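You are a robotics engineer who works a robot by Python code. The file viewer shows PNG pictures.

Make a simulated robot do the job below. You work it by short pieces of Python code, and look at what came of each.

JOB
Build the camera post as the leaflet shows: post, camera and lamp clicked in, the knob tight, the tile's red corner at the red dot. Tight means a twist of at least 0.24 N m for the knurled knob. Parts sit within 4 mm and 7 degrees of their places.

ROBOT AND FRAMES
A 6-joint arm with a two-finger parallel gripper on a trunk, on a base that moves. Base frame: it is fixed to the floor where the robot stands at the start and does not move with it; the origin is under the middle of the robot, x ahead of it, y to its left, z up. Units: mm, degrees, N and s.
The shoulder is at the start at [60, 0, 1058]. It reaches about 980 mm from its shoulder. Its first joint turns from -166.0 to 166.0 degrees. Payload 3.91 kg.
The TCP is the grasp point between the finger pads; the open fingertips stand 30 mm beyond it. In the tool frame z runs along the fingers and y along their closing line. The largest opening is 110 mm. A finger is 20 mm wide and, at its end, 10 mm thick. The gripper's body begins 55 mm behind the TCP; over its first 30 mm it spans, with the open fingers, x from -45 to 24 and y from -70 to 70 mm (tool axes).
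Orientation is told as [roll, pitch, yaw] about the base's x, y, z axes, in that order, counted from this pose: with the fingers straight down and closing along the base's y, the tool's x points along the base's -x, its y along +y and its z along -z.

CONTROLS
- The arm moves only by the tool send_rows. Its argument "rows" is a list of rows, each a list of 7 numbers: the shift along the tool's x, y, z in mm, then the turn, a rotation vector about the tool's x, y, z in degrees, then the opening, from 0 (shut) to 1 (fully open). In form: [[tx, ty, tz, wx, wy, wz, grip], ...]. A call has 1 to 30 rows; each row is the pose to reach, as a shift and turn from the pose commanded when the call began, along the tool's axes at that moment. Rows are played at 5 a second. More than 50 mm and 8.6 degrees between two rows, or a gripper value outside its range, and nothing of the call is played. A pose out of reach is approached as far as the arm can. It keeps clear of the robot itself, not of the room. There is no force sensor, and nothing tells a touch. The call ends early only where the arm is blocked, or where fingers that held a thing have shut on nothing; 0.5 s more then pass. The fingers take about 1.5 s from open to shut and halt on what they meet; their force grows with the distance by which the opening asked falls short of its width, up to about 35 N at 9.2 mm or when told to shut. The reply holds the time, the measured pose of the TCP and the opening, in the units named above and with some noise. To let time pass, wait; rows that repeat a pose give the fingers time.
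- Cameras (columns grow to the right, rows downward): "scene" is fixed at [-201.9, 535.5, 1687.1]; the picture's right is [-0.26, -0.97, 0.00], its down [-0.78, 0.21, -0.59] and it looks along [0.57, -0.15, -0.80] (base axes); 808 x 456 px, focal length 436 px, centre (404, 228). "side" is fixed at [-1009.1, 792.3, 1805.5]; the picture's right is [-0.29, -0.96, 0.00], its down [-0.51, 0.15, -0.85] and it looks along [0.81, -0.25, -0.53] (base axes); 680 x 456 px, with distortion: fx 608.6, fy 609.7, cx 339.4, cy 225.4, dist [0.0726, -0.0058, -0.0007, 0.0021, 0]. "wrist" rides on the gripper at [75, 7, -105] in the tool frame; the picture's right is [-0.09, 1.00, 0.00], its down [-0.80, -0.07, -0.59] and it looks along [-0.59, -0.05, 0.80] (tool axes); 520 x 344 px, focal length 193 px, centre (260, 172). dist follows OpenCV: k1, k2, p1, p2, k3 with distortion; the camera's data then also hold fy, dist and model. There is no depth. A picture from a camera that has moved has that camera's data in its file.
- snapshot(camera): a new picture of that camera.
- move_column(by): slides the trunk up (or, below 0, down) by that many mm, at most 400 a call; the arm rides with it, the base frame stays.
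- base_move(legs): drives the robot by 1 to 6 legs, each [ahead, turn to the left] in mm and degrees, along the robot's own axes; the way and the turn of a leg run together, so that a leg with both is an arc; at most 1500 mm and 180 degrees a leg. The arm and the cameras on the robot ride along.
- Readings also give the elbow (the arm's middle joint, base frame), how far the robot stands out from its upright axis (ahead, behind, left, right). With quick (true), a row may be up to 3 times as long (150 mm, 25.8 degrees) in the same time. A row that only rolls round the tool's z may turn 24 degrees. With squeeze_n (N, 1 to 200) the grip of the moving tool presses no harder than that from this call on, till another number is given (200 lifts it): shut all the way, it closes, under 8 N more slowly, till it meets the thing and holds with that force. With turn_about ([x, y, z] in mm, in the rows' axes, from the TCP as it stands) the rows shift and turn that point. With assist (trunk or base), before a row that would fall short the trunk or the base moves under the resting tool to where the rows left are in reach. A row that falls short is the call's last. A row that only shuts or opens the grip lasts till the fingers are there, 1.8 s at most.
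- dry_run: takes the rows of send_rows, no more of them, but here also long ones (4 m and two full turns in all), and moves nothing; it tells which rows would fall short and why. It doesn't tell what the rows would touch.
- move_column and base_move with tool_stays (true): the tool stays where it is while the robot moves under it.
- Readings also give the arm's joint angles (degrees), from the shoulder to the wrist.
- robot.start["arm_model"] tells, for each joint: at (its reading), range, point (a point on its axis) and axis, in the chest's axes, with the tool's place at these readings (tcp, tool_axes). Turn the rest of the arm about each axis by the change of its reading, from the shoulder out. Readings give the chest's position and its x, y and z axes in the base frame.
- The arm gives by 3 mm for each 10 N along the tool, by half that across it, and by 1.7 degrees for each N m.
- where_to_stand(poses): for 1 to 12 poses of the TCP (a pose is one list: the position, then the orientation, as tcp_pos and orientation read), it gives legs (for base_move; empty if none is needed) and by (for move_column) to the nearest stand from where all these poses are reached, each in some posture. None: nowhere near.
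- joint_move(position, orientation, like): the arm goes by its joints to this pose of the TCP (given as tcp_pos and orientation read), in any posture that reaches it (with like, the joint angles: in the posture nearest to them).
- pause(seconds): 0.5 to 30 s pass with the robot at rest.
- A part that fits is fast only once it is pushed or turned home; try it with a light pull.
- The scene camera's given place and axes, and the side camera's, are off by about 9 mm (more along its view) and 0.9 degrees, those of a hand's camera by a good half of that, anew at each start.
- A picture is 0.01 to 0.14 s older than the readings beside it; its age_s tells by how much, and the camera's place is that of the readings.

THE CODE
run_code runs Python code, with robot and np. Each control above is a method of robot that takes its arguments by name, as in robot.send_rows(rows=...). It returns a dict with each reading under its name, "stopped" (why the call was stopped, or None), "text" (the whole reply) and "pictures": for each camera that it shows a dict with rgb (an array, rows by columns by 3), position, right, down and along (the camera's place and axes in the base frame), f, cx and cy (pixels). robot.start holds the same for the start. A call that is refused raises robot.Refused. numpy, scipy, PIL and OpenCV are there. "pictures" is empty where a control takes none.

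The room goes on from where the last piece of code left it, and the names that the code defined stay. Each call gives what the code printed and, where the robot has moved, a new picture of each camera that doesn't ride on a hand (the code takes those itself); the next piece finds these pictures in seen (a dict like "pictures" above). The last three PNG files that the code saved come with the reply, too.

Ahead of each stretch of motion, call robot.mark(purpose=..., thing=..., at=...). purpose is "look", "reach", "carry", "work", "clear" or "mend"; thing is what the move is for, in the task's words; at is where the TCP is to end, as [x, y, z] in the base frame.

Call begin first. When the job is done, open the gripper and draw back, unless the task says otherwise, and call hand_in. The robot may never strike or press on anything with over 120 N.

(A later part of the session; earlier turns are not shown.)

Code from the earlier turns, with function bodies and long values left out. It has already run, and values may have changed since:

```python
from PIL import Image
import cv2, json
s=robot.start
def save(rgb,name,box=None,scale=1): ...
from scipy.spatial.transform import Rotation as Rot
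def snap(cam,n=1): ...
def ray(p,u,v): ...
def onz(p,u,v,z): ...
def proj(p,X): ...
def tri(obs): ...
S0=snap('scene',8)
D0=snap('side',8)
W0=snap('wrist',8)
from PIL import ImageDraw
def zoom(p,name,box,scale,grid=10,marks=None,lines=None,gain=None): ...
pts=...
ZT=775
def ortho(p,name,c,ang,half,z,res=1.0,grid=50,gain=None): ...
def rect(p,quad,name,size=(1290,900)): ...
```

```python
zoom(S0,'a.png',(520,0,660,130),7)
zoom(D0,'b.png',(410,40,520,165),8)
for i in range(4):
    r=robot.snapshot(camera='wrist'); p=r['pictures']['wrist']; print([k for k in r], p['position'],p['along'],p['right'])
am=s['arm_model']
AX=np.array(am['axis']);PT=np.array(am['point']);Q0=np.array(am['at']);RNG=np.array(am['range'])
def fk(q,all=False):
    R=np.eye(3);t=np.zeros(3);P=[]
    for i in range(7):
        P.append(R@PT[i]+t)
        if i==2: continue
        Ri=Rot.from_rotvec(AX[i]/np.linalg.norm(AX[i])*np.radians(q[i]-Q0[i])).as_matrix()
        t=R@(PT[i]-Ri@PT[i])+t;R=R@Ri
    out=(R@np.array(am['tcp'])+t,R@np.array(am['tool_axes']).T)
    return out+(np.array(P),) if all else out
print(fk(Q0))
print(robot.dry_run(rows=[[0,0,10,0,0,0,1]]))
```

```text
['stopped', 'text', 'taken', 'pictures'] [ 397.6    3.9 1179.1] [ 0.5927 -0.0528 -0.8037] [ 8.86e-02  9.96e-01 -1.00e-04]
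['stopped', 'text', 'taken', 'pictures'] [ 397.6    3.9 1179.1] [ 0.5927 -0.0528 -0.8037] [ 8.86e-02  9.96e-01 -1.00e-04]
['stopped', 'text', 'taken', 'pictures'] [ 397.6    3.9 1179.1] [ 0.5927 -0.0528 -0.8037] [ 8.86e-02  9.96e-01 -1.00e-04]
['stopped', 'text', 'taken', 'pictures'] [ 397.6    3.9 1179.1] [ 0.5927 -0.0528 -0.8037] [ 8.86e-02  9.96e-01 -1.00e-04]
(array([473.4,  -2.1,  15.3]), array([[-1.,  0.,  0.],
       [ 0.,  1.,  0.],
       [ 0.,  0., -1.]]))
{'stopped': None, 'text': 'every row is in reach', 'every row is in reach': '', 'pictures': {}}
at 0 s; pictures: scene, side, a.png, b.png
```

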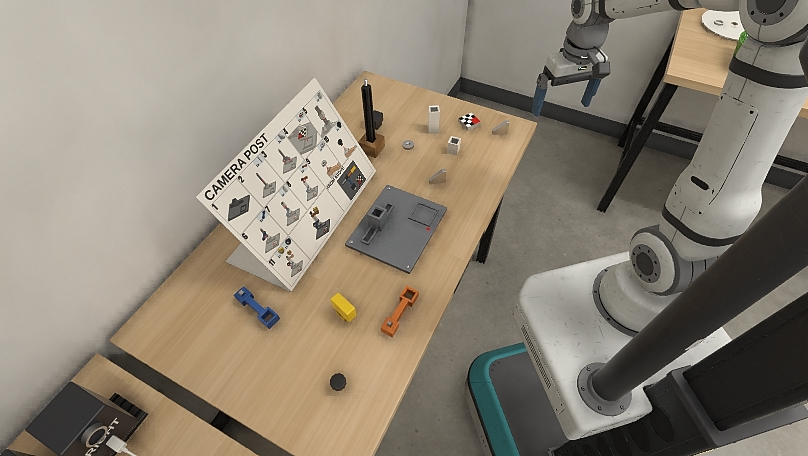

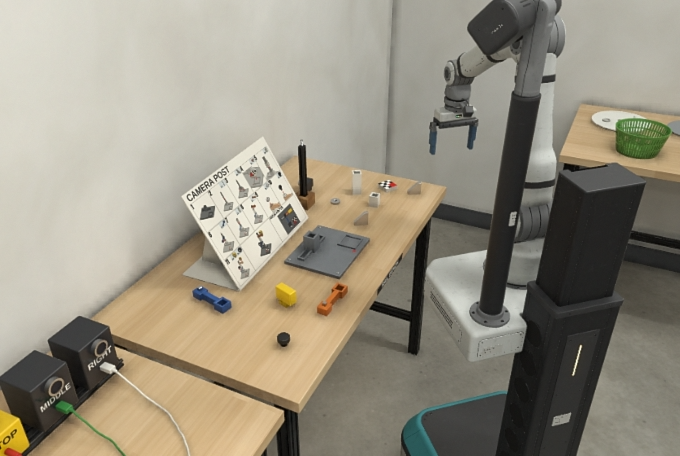

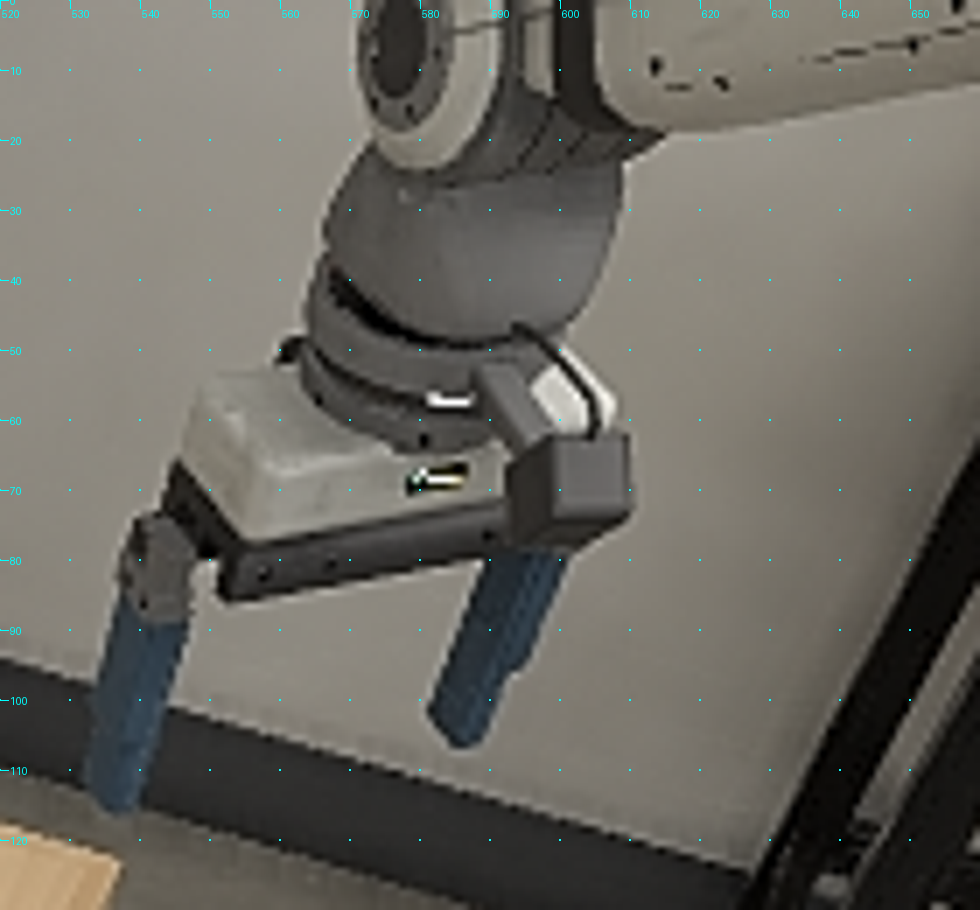

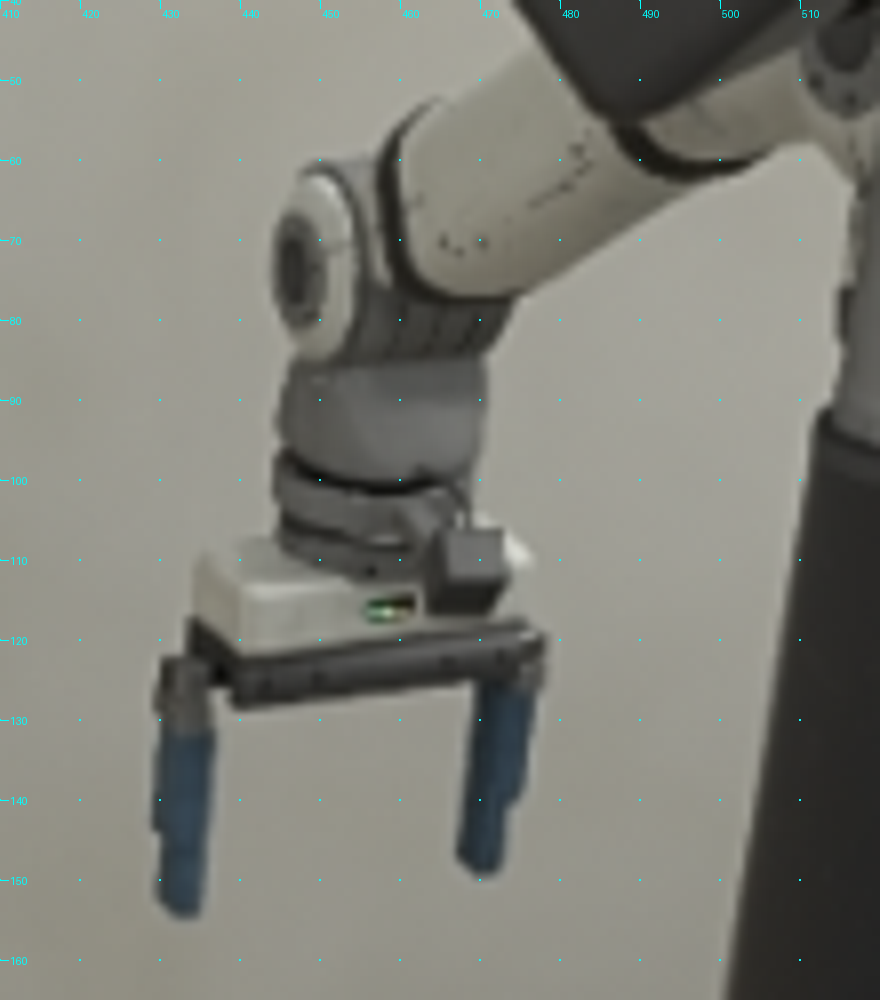

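```python
from scipy.optimize import least_squares
TA=-42.0; TO=np.array([485.,422.,0])
RT=Rot.from_euler('z',TA,degrees=True).as_matrix()
def B(p): return np.array(p,float)@RT.T+TO      # table -> base
def T(p): return (np.array(p,float)-TO)@RT      # base -> table
def Rz(a): return Rot.from_euler('z',a,degrees=True).as_matrix()
def RoT(psi,th):   # tool axes (columns) in table frame
    a,t=np.radians(psi),np.radians(th);h=np.array([np.cos(a),np.sin(a),0]);u=np.array([0,0,1.])
    z=np.sin(t)*h-np.cos(t)*u;x=np.cos(t)*h+np.sin(t)*u
    return np.stack([x,np.cross(z,x),z],1)
def ik(p,R,chest,head,q0):
    Rc=Rz(head);pl=Rc.T@(p-chest);Rl=Rc.T@R
    idx=[0,1,3,4,5,6]
    def f(x):
        q=np.zeros(7);q[idx]=x;P,Q=fk(q)
        return np.r_[P-pl,200*Rot.from_matrix(Q@Rl.T).as_rotvec()]
    r=least_squares(f,np.array(q0)[idx],method='lm');q=np.zeros(7);q[idx]=r.x
    return q,np.linalg.norm(r.fun)
for k,(u,v,z) in dict(gus1=(438,183,775),gus2=(500,134,775),tile=(469,120.5,787),short=(454.5,141,815),long=(434.3,109,865),washer=(408.2,144,781),posttip=(365.7,79.5,1012),camera=(376,126,775),bluering=(269,315,795),bluepeg=(241.3,292,803),lamp=(343,303,825),orring=(409.5,294,795),orpeg=(389.5,323,803),knob=(338,381,800),sock=(377,212.5,845)).items():
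    print(k,T(onz(S0,u,v,z)).round(0))
plan=dict(post=((245,160,990),-90,0),postp=((0,0,1050),-90,0),g1=((200,-80,805),-61,35),g1p=((-45,0,820),0,35),g2=((480,-165,805),-61,35),g2p=((45,0,820),-180,35),
 tile=((470,-70,800),-10,0),short=((330,-65,805),5,50),sp=((-10,0,1070),0,50),sp2=((-10,0,875),0,50),blue=((-345,150,800),-99,25),bp=((0,-60,1060),90,25),bp2=((0,-60,910),90,25),long=((375,15,840),27,50),
 orange=((-200,-165,800),0,10),op=((55,0,1050),-180,10),washer=((295,65,803),-90,0),knob=((-400,-135,810),-90,0),cam=((335,200,810),-90,-10),camp=((0,-87,950),-90,-10))
for head,d in [(55,130),(58,130),(52,130)]:
    c=np.array([d*np.cos(np.radians(head)),d*np.sin(np.radians(head)),1058]);print('---',head,d,T(c).round())
    for k,(p,psi,th) in plan.items():
        q0=Q0.copy();q0[6]=-(psi+90)
        q,e=ik(B(p),RT@RoT(psi,th),c,head,q0);print(k,q.round(),round(e,1))
```

```text
gus1 [197. -81. 775.]
gus2 [ 470. -167.  775.]
tile [471. -62. 787.]
short [335. -68. 815.]
long [381.  21. 865.]
washer [295.  63. 781.]
posttip [ 235.  157. 1012.]
camera [327. 193. 775.]
bluering [-350.   82.  795.]
bluepeg [-336.  170.  803.]
lamp [-262.  -59.  825.]
orring [-162. -171.  795.]
orpeg [-248. -166.  803.]
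knob [-404. -133.  800.]
sock [-21. -10. 845.]
--- 55 130 [ -94. -509. 1058.]
post [ 37.  52.   0.  56.  -0.  72. -30.] 0.0
postp [ 20.  14.   0. 111.  -0.  55. -13.] 0.0
g1 [ 34.  50.   0. 103. -36.  54. -28.] 0.0
g1p [ -1.  43.   0. 119. -59.  41. -29.] 0.0
g2 [ 61.  62.   0.  75. -43.  57. -54.] 0.0
g2p [ 37.  47.   0. 106.  38.  53.  29.] 0.0
tile [  63.   63.    0.   66.   -0.   51. -136.] 0.0
short [  44.   50.    0.  115. -300.  -41.  163.] 0.0
sp [ -1.  18.   0. 115. -54.  69. -51.] 0.0
sp2 [ -1.  40.   0. 119. -66.  56. -25.] 0.0
blue [-12.  71.   0.  51.  11.  80.  23.] 0.0
bp [  25.   -3.    0.  134.   18.   26. -213.] 0.0
bp2 [  25.   17.    0.  142.  113.    8. -310.] 0.0
long [  48.   49.    0.  106.  218.   28. -380.] 0.0
orange [-18.  34.   0. 143. -50.  12. -15.] 0.0
op [ 30.  18.   0. 106.  11.  61.  61.] 0.0
washer [ 45.  58.   0.  77.  -0.  46. -38.] 0.0
knob [-37.  38.   0. 123.   0.  19.  44.] 0.0
cam [ 42.  76.   0.  37.   7.  59. -38.] 0.0
camp [ 24.  11.   0. 137.   8.  23. -24.] 0.0
--- 58 130 [-101. -510. 1058.]
post [ 40.  53.   0.  54.  -0.  73. -30.] 0.0
postp [ 24.  15.   0. 110.  -0.  55. -14.] 0.0
g1 [ 38.  51.   0. 102. -36.  54. -29.] 0.0
g1p [  3.  43.   0. 118. -60.  41. -29.] 0.0
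g2 [ 64.  63.   0.  72. -42.  58. -56.] 0.0
g2p [ 41.  48.   0. 104.  37.  54.  29.] 0.0
tile [  67.   64.    0.   63.   -0.   53. -137.] 0.0
short [  47.   51.    0.  114. -300.  -41.  162.] 0.0
sp [  3.  18.   0. 115. -55.  68. -51.] 0.0
sp2 [  3.  40.   0. 119. -67.  55. -25.] 0.0
blue [-8. 71.  0. 52. 11. 80. 23.] 0.0
bp [  30.   -3.    0.  133.   19.   27. -215.] 0.0
bp2 [  30.   18.    0.  142.  108.    9. -307.] 0.0
long [  51.   50.    0.  104.  218.   27. -381.] 0.0
orange [-14.  34.   0. 143. -52.  12. -14.] 0.0
op [ 34.  19.   0. 105.  10.  61.  61.] 0.0
washer [ 48.  59.   0.  75.  -0.  47. -38.] 0.0
knob [-32.  37.   0. 124.  -0.  19.  42.] 0.0
cam [ 46.  78.   0.  32.   7.  62. -39.] 0.0
camp [ 29.  11.   0. 136.   8.  23. -26.] 0.0
--- 52 130 [ -87. -508. 1058.]
post [ 33.  51.   0.  59.  -0.  71. -29.] 0.0
postp [ 15.  14.   0. 111.  -0.  55. -11.] 0.0
g1 [ 30.  50.   0. 104. -36.  54. -27.] 0.0
g1p [ -5.  43.   0. 118. -58.  42. -29.] 0.0
g2 [ 57.  61.   0.  77. -43.  56. -53.] 0.0
g2p [ 33.  47.   0. 107.  39.  52.  29.] 0.0
tile [  60.   62.    0.   68.   -0.   50. -136.] 0.0
short [  40.   50.    0.  116. -300.  -42.  164.] 0.0
sp [ -6.  18.   0. 115. -54.  70. -50.] 0.0
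sp2 [ -6.  40.   0. 119. -65.  56. -25.] 0.0
blue [-15.  71.   0.  50.  12.  81.  24.] 0.0
bp [  21.   -4.    0.  135.   16.   26. -210.] 0.0
bp2 [  21.   17.    0.  143.  118.    8. -314.] 0.0
long [  44.   49.    0.  107.   38.  -29. -199.] 0.0
orange [-23.  34.   0. 142. -47.  12. -17.] 0.0
op [ 26.  18.   0. 107.  11.  60.  62.] 0.0
washer [ 41.  57.   0.  78.  -0.  45. -37.] 0.0
knob [-41.  38.   0. 122.   0.  20.  45.] 0.0
cam [ 39.  74.   0.  41.   7.  57. -38.] 0.0
camp [ 20.  10.   0. 137.   7.  23. -22.] 0.0
at 0 s; pictures: none, as the robot has not moved
```

```python
R0=np.array([[-1,0,0],[0,1,0],[0,0,-1.]])
def ori2R(o): return Rot.from_euler('xyz',o,degrees=True).as_matrix()@R0
def R2ori(R): return Rot.from_matrix(R@R0.T).as_euler('xyz',degrees=True)
LOG=[s];PICS={'W0':W0,'S0':S0,'D0':D0}
robot.mark(purpose='reach',thing='post',at=[346,494,1073])
r=robot.base_move(legs=[[0,55],[130,0]]);LOG.append(r);print(r['text'])
W1=PICS['W1']=snap('wrist',6);S1=PICS['S1']=snap('scene',4);D1=PICS['D1']=snap('side',4)
zoom(W1,'w.png',(0,0,520,230),2.8,20)
```

```text
clock: 4.6
tcp_pos: [357.0, 483.2, 1073.0]
orientation: [0.0, 0.1, 54.7]
opening: 109.7
joint angles: [0.3, 6.7, 0.0, 116.8, 0.0, 56.5, -0.3]
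elbow: [163.3, 215.9, 1450.2]
trunk travel left (down, up): [-483.0, 127.0]
robot x, y, heading: [82.0, 96.8, 54.9]
stands out: [519.0, 260.0, 280.0, 263.0]
chest position: [83.2, 97.5, 1058.2]
chest axes: [[0.5765, 0.8171, -0.0004], [-0.8171, 0.5765, -0.0001], [0.0002, 0.0003, 1.0]]
at 5 s; pictures: scene, side, w.png
```

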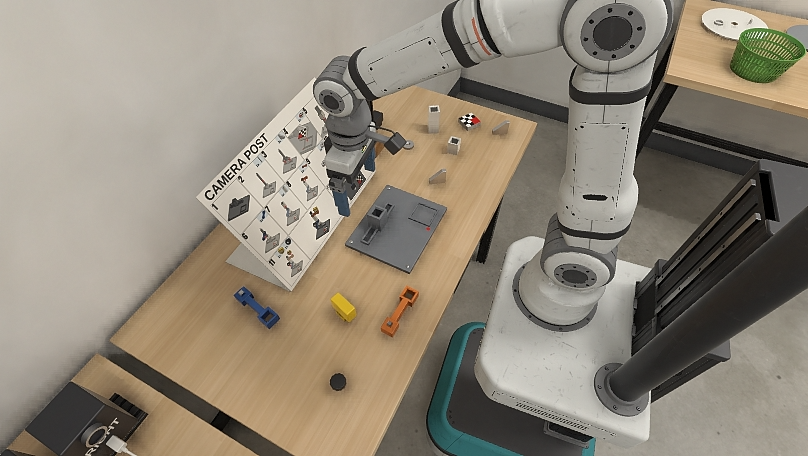

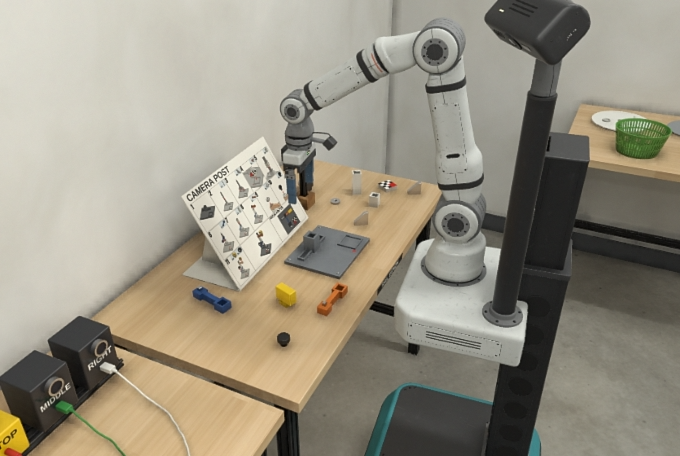

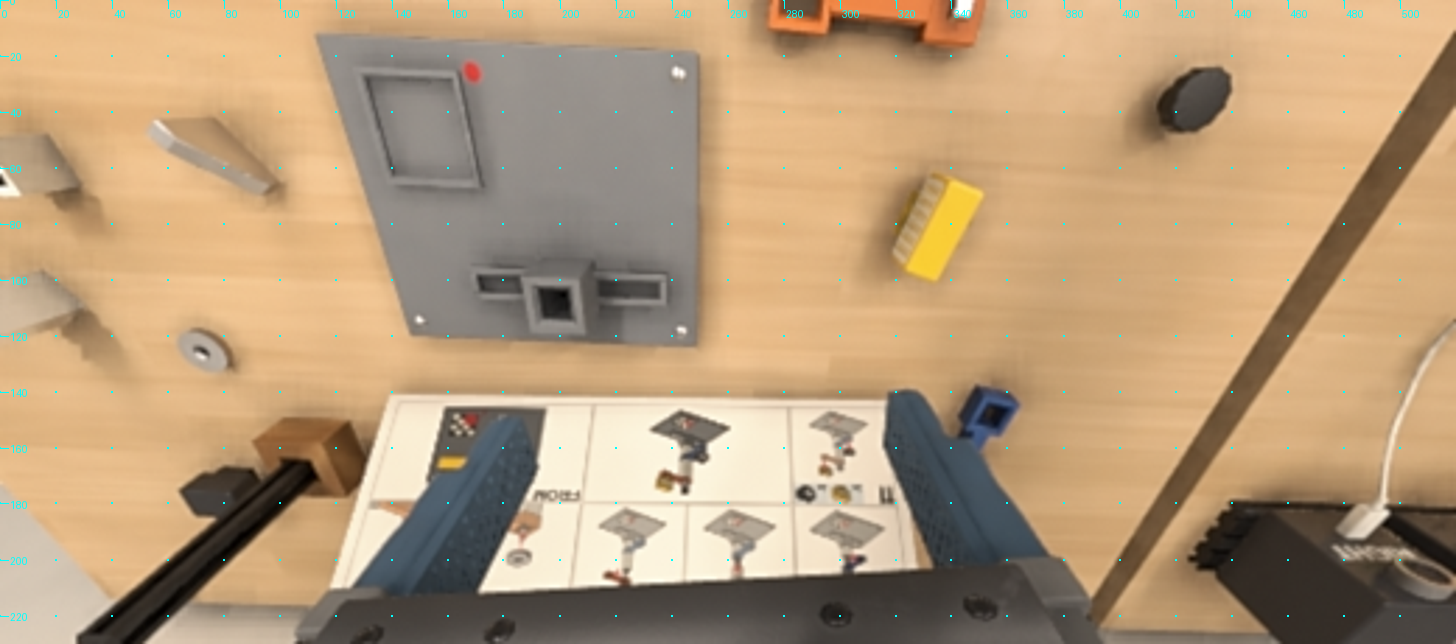

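```python
from scipy.spatial.transform import Slerp
def orth(M):
    U,_,V=np.linalg.svd(M);return U@V
def camR(p): return orth(np.stack([p['right'],p['down'],p['along']],1))
MR=orth(np.stack([[-0.0886,0.99607,0],[-0.8006,-0.0712,-0.5950],[-0.5927,-0.0527,0.8037]],1));MP=np.array([75.3,6.7,-105.3])
def toolB(p):
    R=camR(p)@MR.T;return np.array(p['position'])-R@MP,R
def toolT(p):
    P,R=toolB(p);return T(P),RT.T@R
def psith(R):
    y=R[:,1];psi=np.degrees(np.arctan2(y[0],-y[1]));h=np.array([np.cos(np.radians(psi)),np.sin(np.radians(psi)),0])
    return np.round([psi,np.degrees(np.arctan2(R[:,2]@h,-R[2,2])),np.degrees(np.arcsin(y[2]))],2)
PAIRS=[(s,W0),(r,W1)]
CMD=list(toolT(W1));GRIP=1.0
def path(wps,v=40,w=7.0,rad=40,nmin=2):
    # wps: (p,R,grip mm or None); rounded corners, eased speed
    P=[CMD[0]]+[np.array(x[0],float) for x in wps];Rs=[CMD[1]]+[x[1] for x in wps];G=[GRIP]
    for x in wps: G.append(G[-1] if len(x)<3 or x[2] is None else x[2]/110)
    c=[max(np.linalg.norm(P[i+1]-P[i])/v,np.degrees(Rot.from_matrix(Rs[i].T@Rs[i+1]).magnitude())/w,1e-3) for i in range(len(wps))]
    S=np.r_[0,np.cumsum(c)];sl=Slerp(S,Rot.from_matrix(Rs));P=np.array(P)
    lin=lambda t:np.array([np.interp(t,S,P[:,k]) for k in range(3)])
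    def pos(t):
        for i in range(1,len(S)-1):
            a=min(0.5,rad/max(np.linalg.norm(P[i]-P[i-1]),1e-6))*c[i-1];b=min(0.5,rad/max(np.linalg.norm(P[i+1]-P[i]),1e-6))*c[i]
            if S[i]-a<t<S[i]+b:
                u=(t-S[i]+a)/(a+b);return (1-u)**2*lin(S[i]-a)+2*u*(1-u)*P[i]+u*u*lin(S[i]+b)
        return lin(t)
    n=nmin
    while True:
        wt=np.minimum(1,np.minimum(np.arange(n)+1,n-np.arange(n))/2.5)
        if wt.sum()>=S[-1]: break
        n+=1
    ts=np.minimum(np.cumsum(wt)/wt.sum()*S[-1],S[-1])
    return [(pos(t),sl(t).as_matrix(),float(np.interp(t,S,G))) for t in ts]
def torows(seq):
    return [list(map(float,np.r_[CMD[1].T@(p-CMD[0]),np.degrees(Rot.from_matrix(CMD[1].T@R).as_rotvec()),g])) for p,R,g in seq]
def check(seq,dz=0):
    L=LOG[-1];q=np.array(L['joint angles']);ch=np.array(L['chest position'])+[0,0,dz];Q=[];em=0
    hd=np.degrees(np.arctan2(L['chest axes'][0][1],L['chest axes'][0][0]))
    for p,R,g in seq:
        q,e=ik(B(p),RT@R,ch,hd,q);Q.append(q);em=max(em,e)
    Q=np.array(Q);mg=np.minimum(Q-RNG[:,0],RNG[:,1]-Q).min(0);mg[2]=99
    print('rows',len(seq),'end q',q.round(),'margin',mg.round(),'min|q6|',np.abs(Q[:,5]).min().round(),'err',round(em,1))
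    return mg.min()>0 and em<1
def play(seq,**kw):
    global GRIP
    for i in range(0,len(seq),30):
        part=seq[i:i+30];r=robot.send_rows(rows=torows(part),**kw);LOG.append(r)
        CMD[0],CMD[1],GRIP=part[-1]
        if r['stopped']: print('STOPPED',r['text']);break
    return r
def state(name=None,n=1,quiet=False):
    p=snap('wrist',n);r=LOG[-1];PAIRS.append((r,p));P,R=toolT(p);p['open']=r['opening']
    if name: PICS[name]=p
    if not quiet: print(name,'t',r['clock'],'tcp',P.round(1),psith(R),'err',(P-CMD[0]).round(1),np.degrees(Rot.from_matrix(R@CMD[1].T).as_rotvec()).round(2),'open',r['opening'],'q',r['joint angles'],'chest z',r['chest position'][2])
    return p
def go(wps,purpose,thing,v=40,w=7.0,rad=40,nmin=2,**kw):
    seq=path(wps,v,w,rad,nmin)
    if not check(seq): raise Exception('joint check failed')
    if purpose: robot.mark(purpose=purpose,thing=thing,at=[float(x) for x in B(wps[-1][0]).round(1)])
    return play(seq,**kw)
print(CMD[0],psith(CMD[1]))
r=go([((-10,70,1025),RoT(-90,-35))],'look','leaflet');print(r['text'],list(r['pictures']))
W2=state('W2',6)
save(np.rot90(W2['rgb'][:230],2),'w.png',None,2.8)
```

```text
[-136.65704041  -39.93576033 1073.76060564] [-8.319e+01  1.100e-01 -5.000e-02]
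rows 7 end q [ 18.  14.   0. 123.  37.  10. -46.] margin [146.  91.  99.  24. 127.  62. 126.] min|q6| 10.0 err 0.0
clock: 6.4
tcp_pos: [526.3, 480.5, 1023.8]
orientation: [0.1, -35.0, 47.9]
opening: 109.7
joint angles: [18.2, 13.8, 0.0, 123.2, 37.8, 10.7, -46.6]
elbow: [222.9, 224.9, 1438.5]
joints allow a turn about the tool's z of: [220.0, -130.0]
trunk travel left (down, up): [-483.0, 127.0]
robot x, y, heading: [82.0, 96.8, 54.9]
stands out: [600.0, 260.0, 280.0, 263.0]
chest position: [83.0, 97.2, 1058.2]
chest axes: [[0.5765, 0.8171, 0.0], [-0.8171, 0.5765, -0.0001], [-0.0001, 0.0001, 1.0]] []
W2 t 6.4 tcp [  -8.7   70.1 1025.3] [-90.02 -34.95   0.11] err [1.3 0.1 0.3] [-0.05  0.11 -0.02] open 109.7 q [18.2, 13.8, 0.0, 123.2, 37.8, 10.7, -46.6] chest z 1058.2
at 6 s; pictures: scene, side, w.png
```

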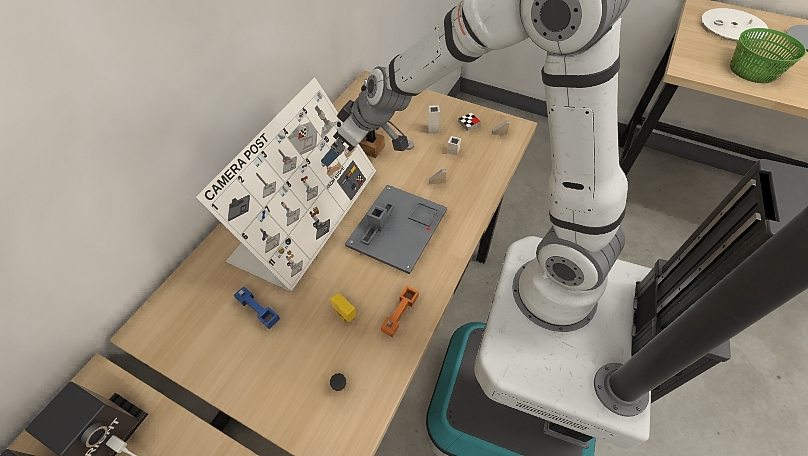

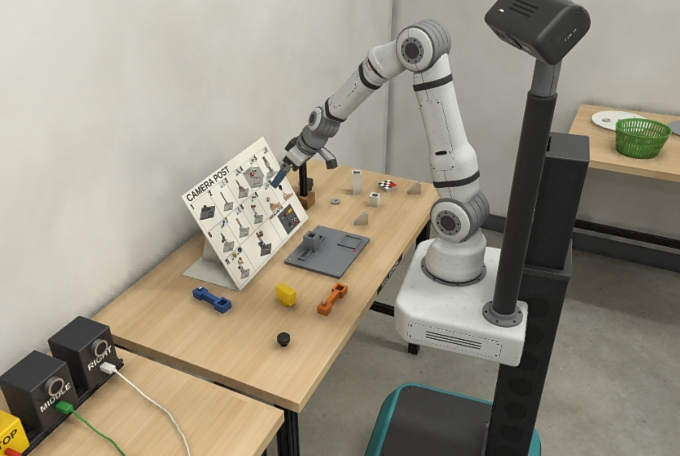

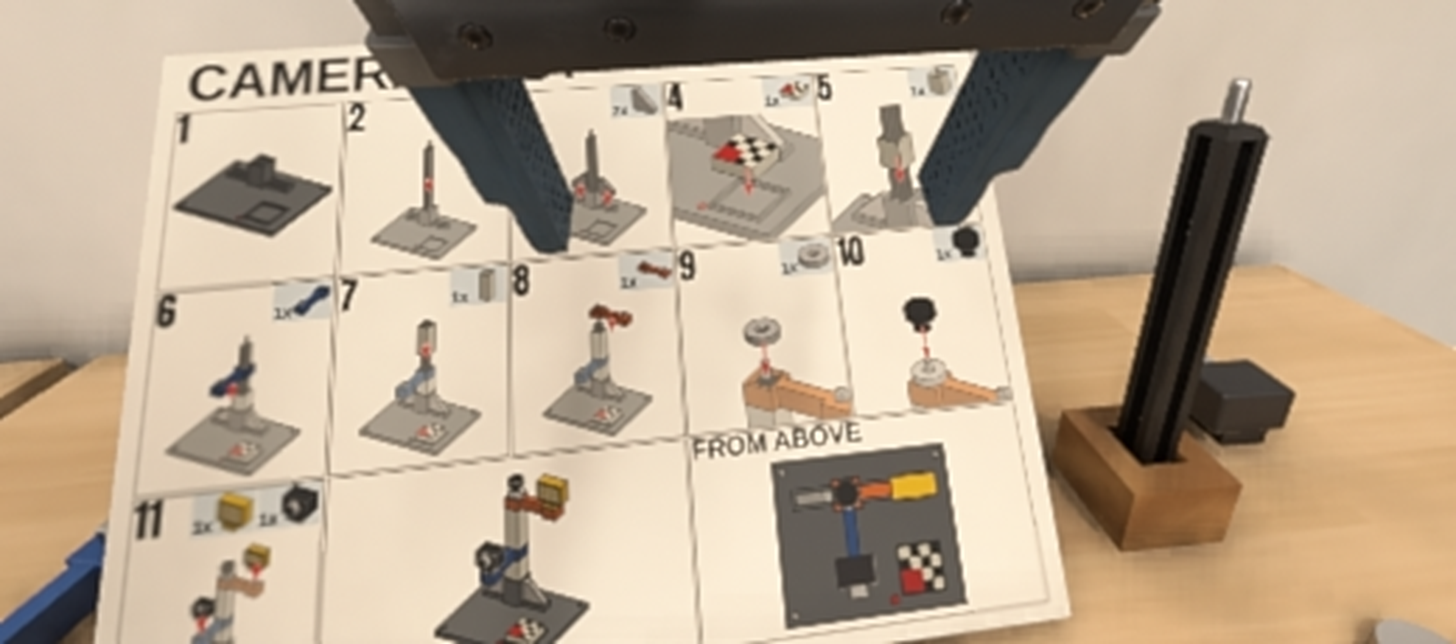

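```python
im=np.rot90(W2['rgb'][:230],2)
save(im,'a.png',(40,150,360,230),4.5)
zoom(W2,'b.png',(50,20,170,210),6,10,gain=0.6)
zoom(W1,'c.png',(100,0,270,135),8,10)
```

```text
at 6 s; pictures: a.png, b.png, c.png
```

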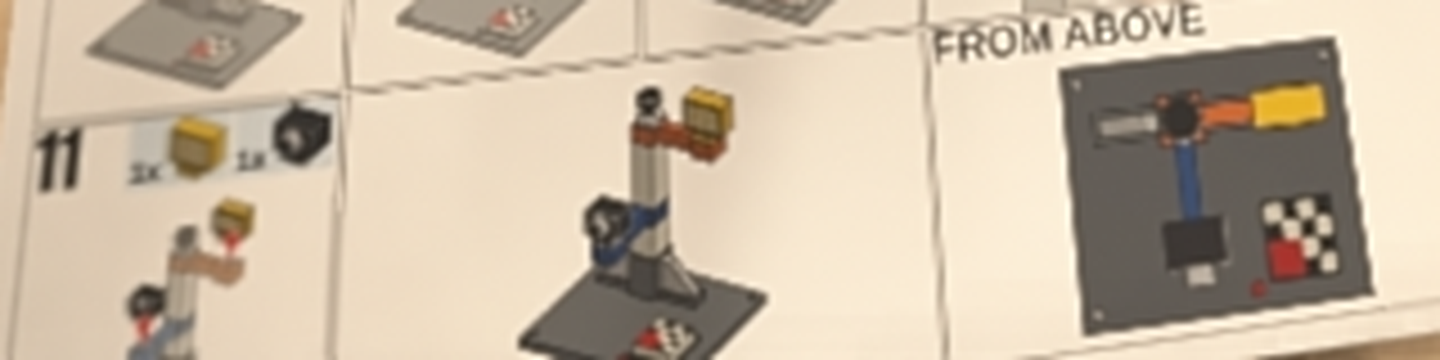

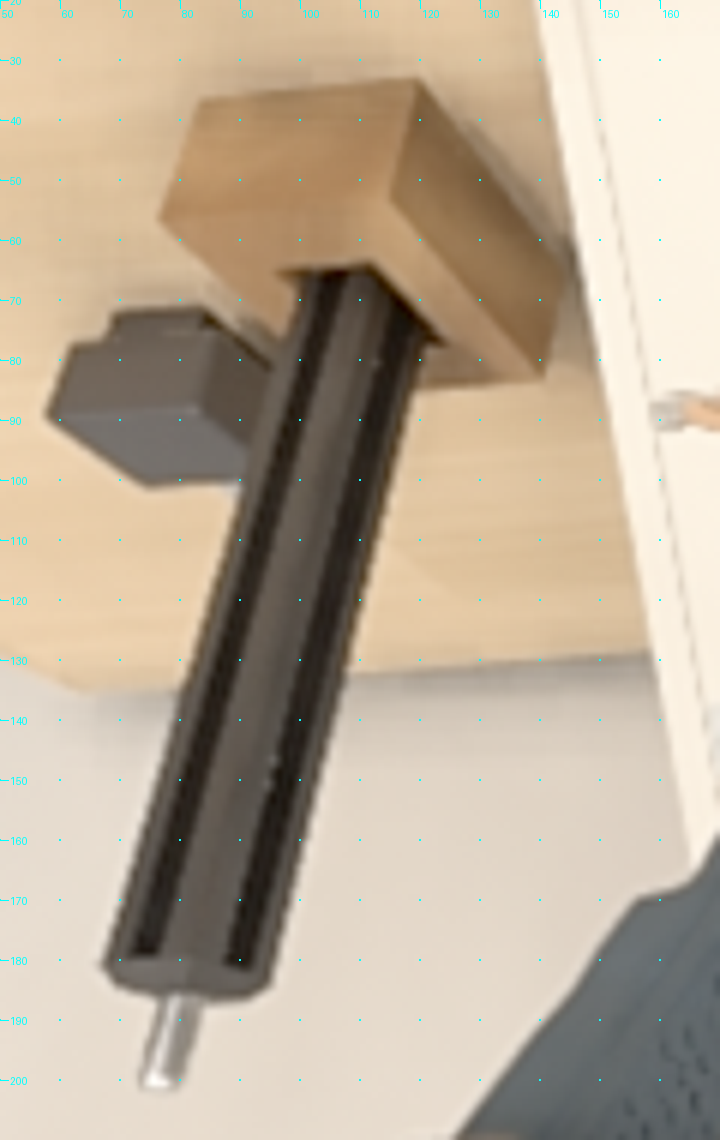

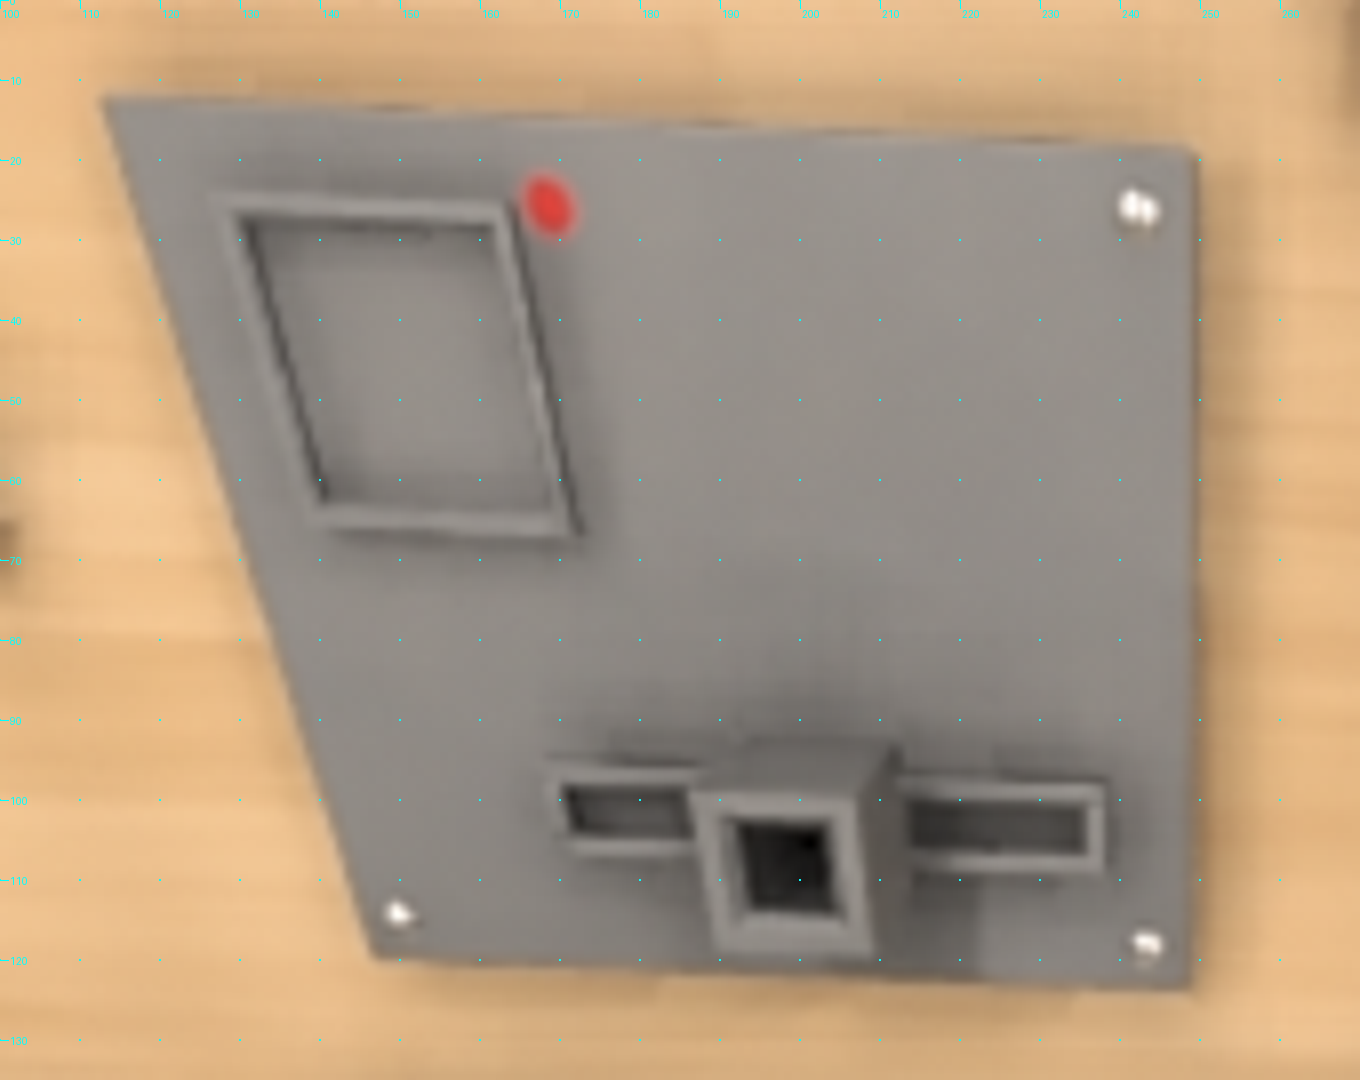

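```python
r=go([((110,75,1065),RoT(-90,0))],'reach','post')
W3=state('W3',6)
zoom(W3,'w.png',(0,0,520,230),2.8,20)
zoom(W3,'a.png',(240,0,420,135),8,10)
zoom(W3,'b.png',(80,40,260,215),7,10)
```

```text
rows 7 end q [ 27.  27.   0.  89.  -0.  64. -21.] margin [137.  91.  99.  26. 137.  51. 136.] min|q6| 14.0 err 0.0
W3 t 8.3 tcp [ 110.1   72.4 1065. ] [-8.998e+01 -8.000e-02 -1.600e-01] err [ 0.1 -2.6  0. ] [ 0.08 -0.16  0.02] open 109.7 q [27.6, 26.5, 0.0, 89.9, -0.1, 63.5, -20.8] chest z 1058.2
at 8 s; pictures: scene, side, w.png, a.png, b.png
```

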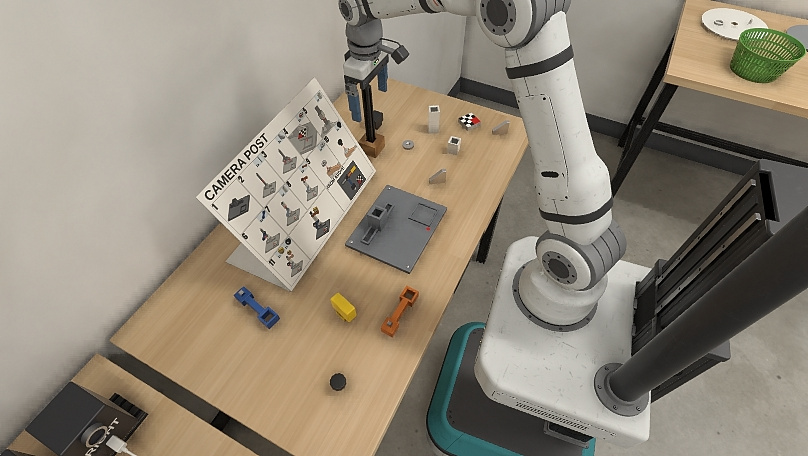

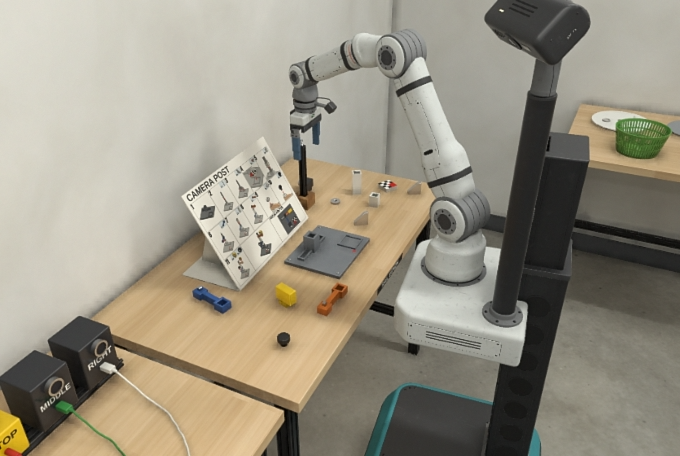

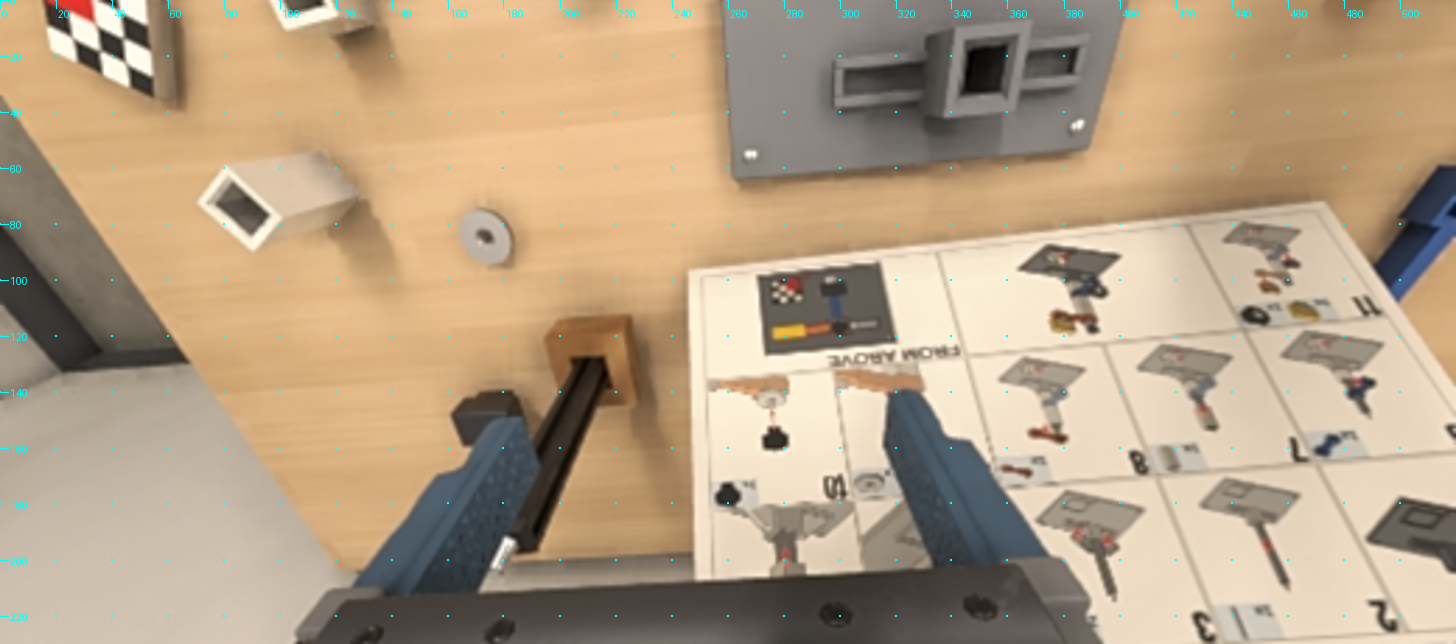

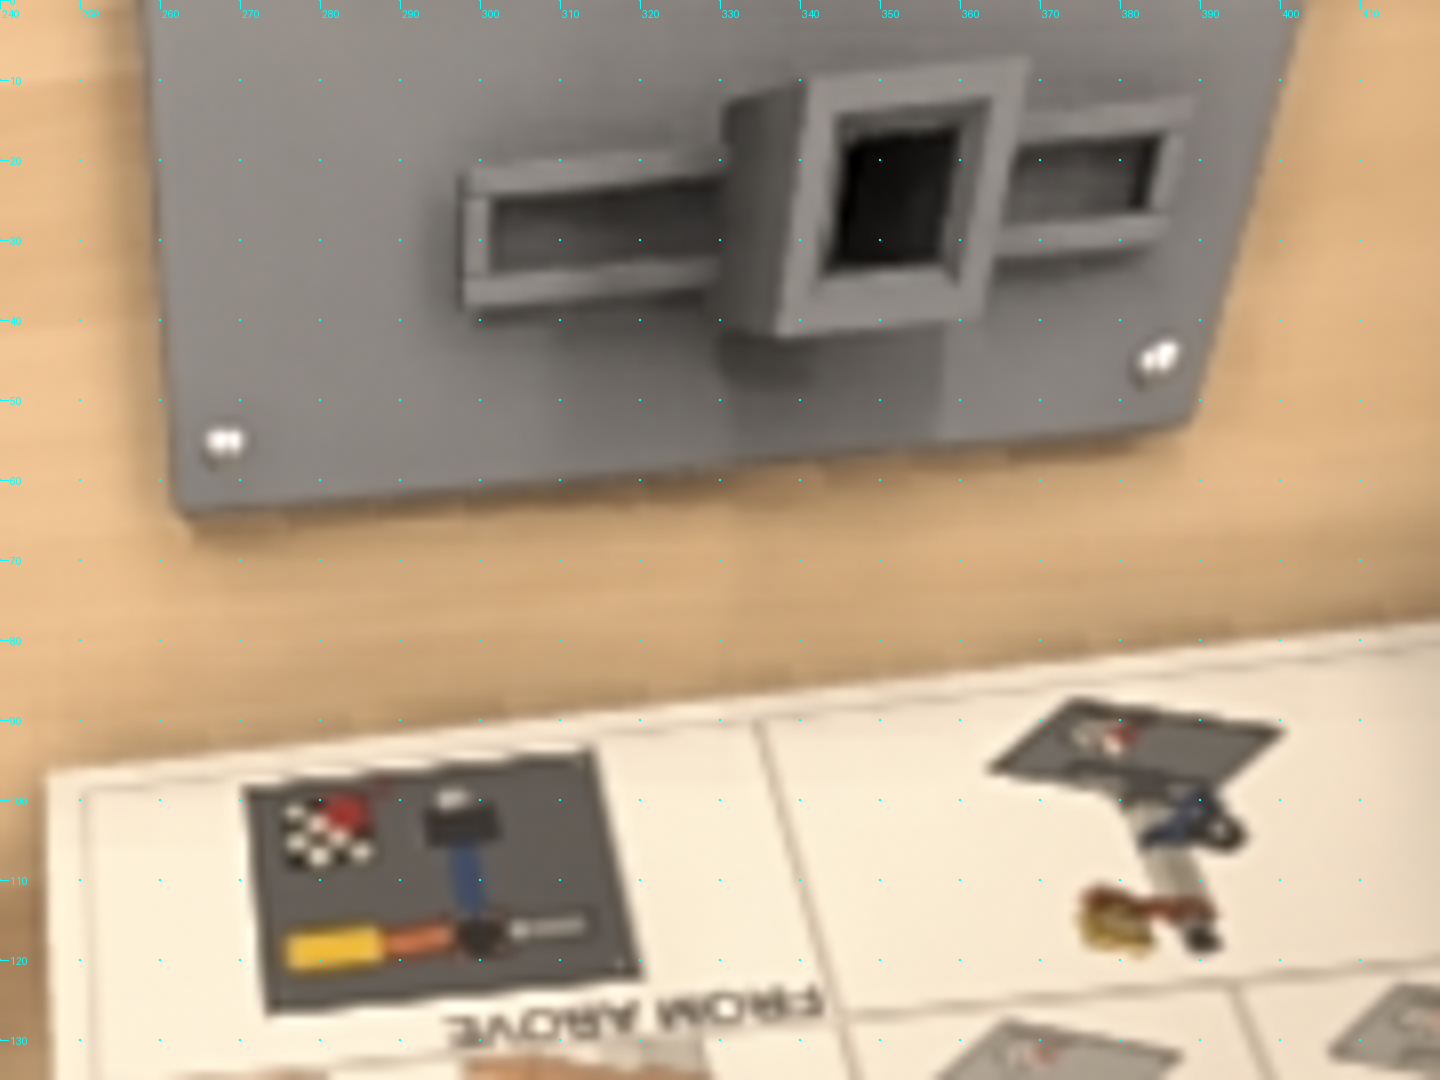

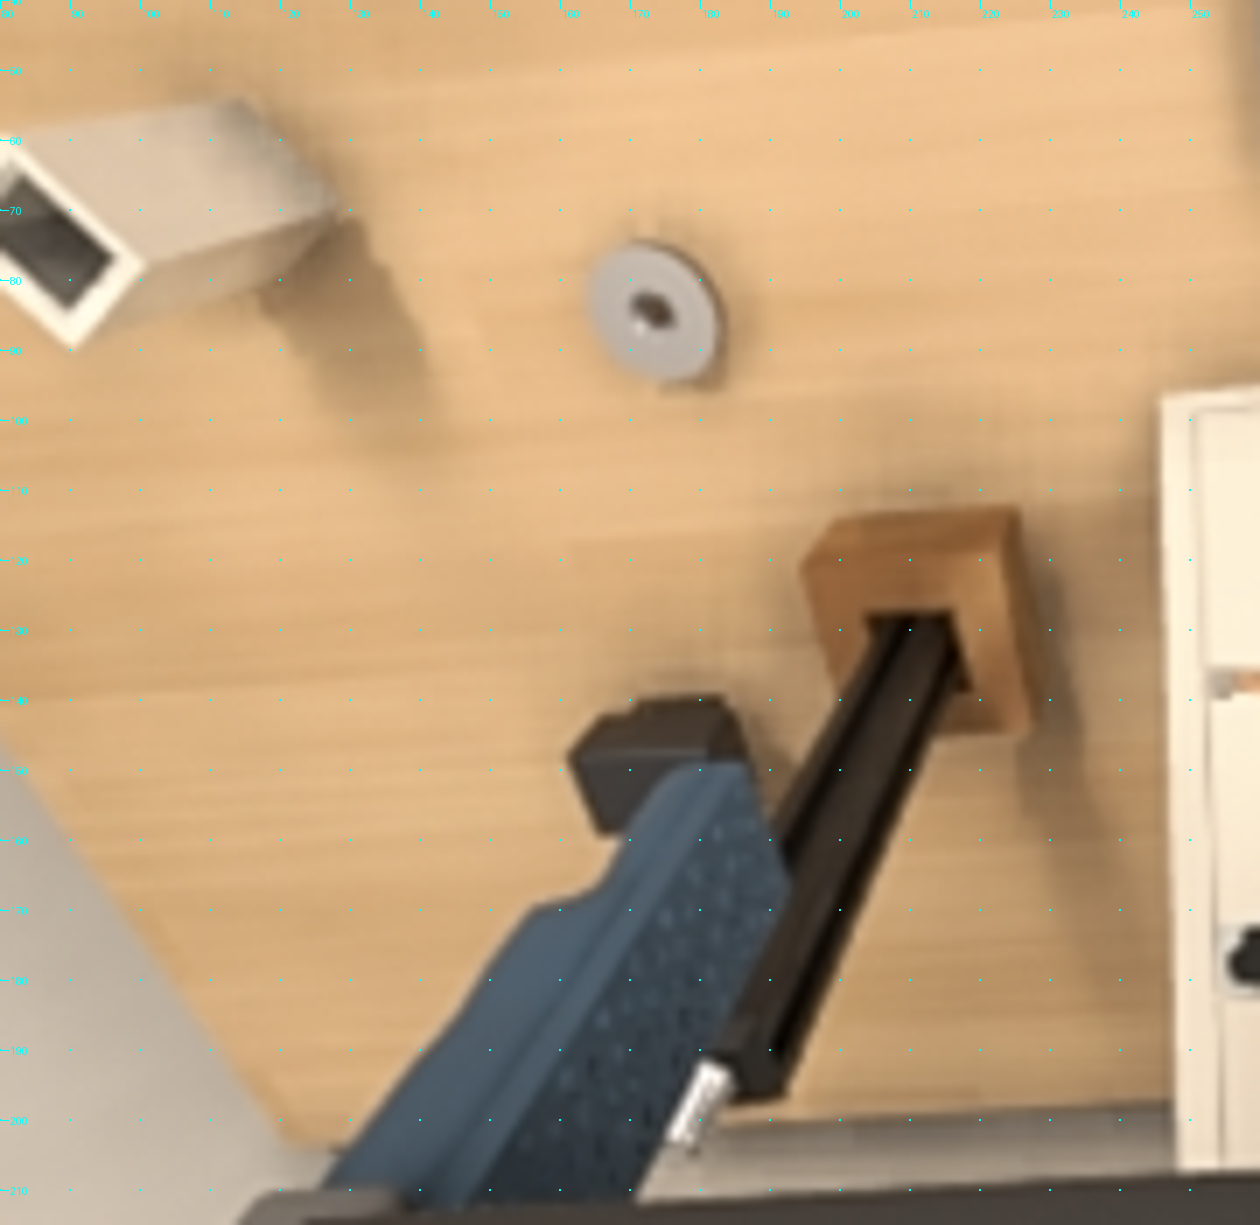

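```python
for r_,p_ in PAIRS:
    P,R=toolB(p_);print((R.T@(np.array(r_['tcp_pos'])-P)).round(1),np.degrees(Rot.from_matrix(R.T@ori2R(r_['orientation'])).as_rotvec()).round(2))
zoom(W1,'a.png',(0,100,220,240),6.5,10)
zoom(W2,'b.png',(125,0,345,140),6.5,10)
zoom(W3,'c.png',(130,125,400,225),5.3,10,gain=0.7)
```

```text
[-0.2  1.3  0.4] [ 0.09  0.   -0.  ]
[ 0.3 -0.6  0.8] [-0.05 -0.01  0.11]
[ 0.  -0.3  1.8] [ 0.04 -0.05  0.  ]
[-1.  -0.9  2. ] [-0.16 -0.12  0.02]
at 8 s; pictures: a.png, b.png, c.png
```

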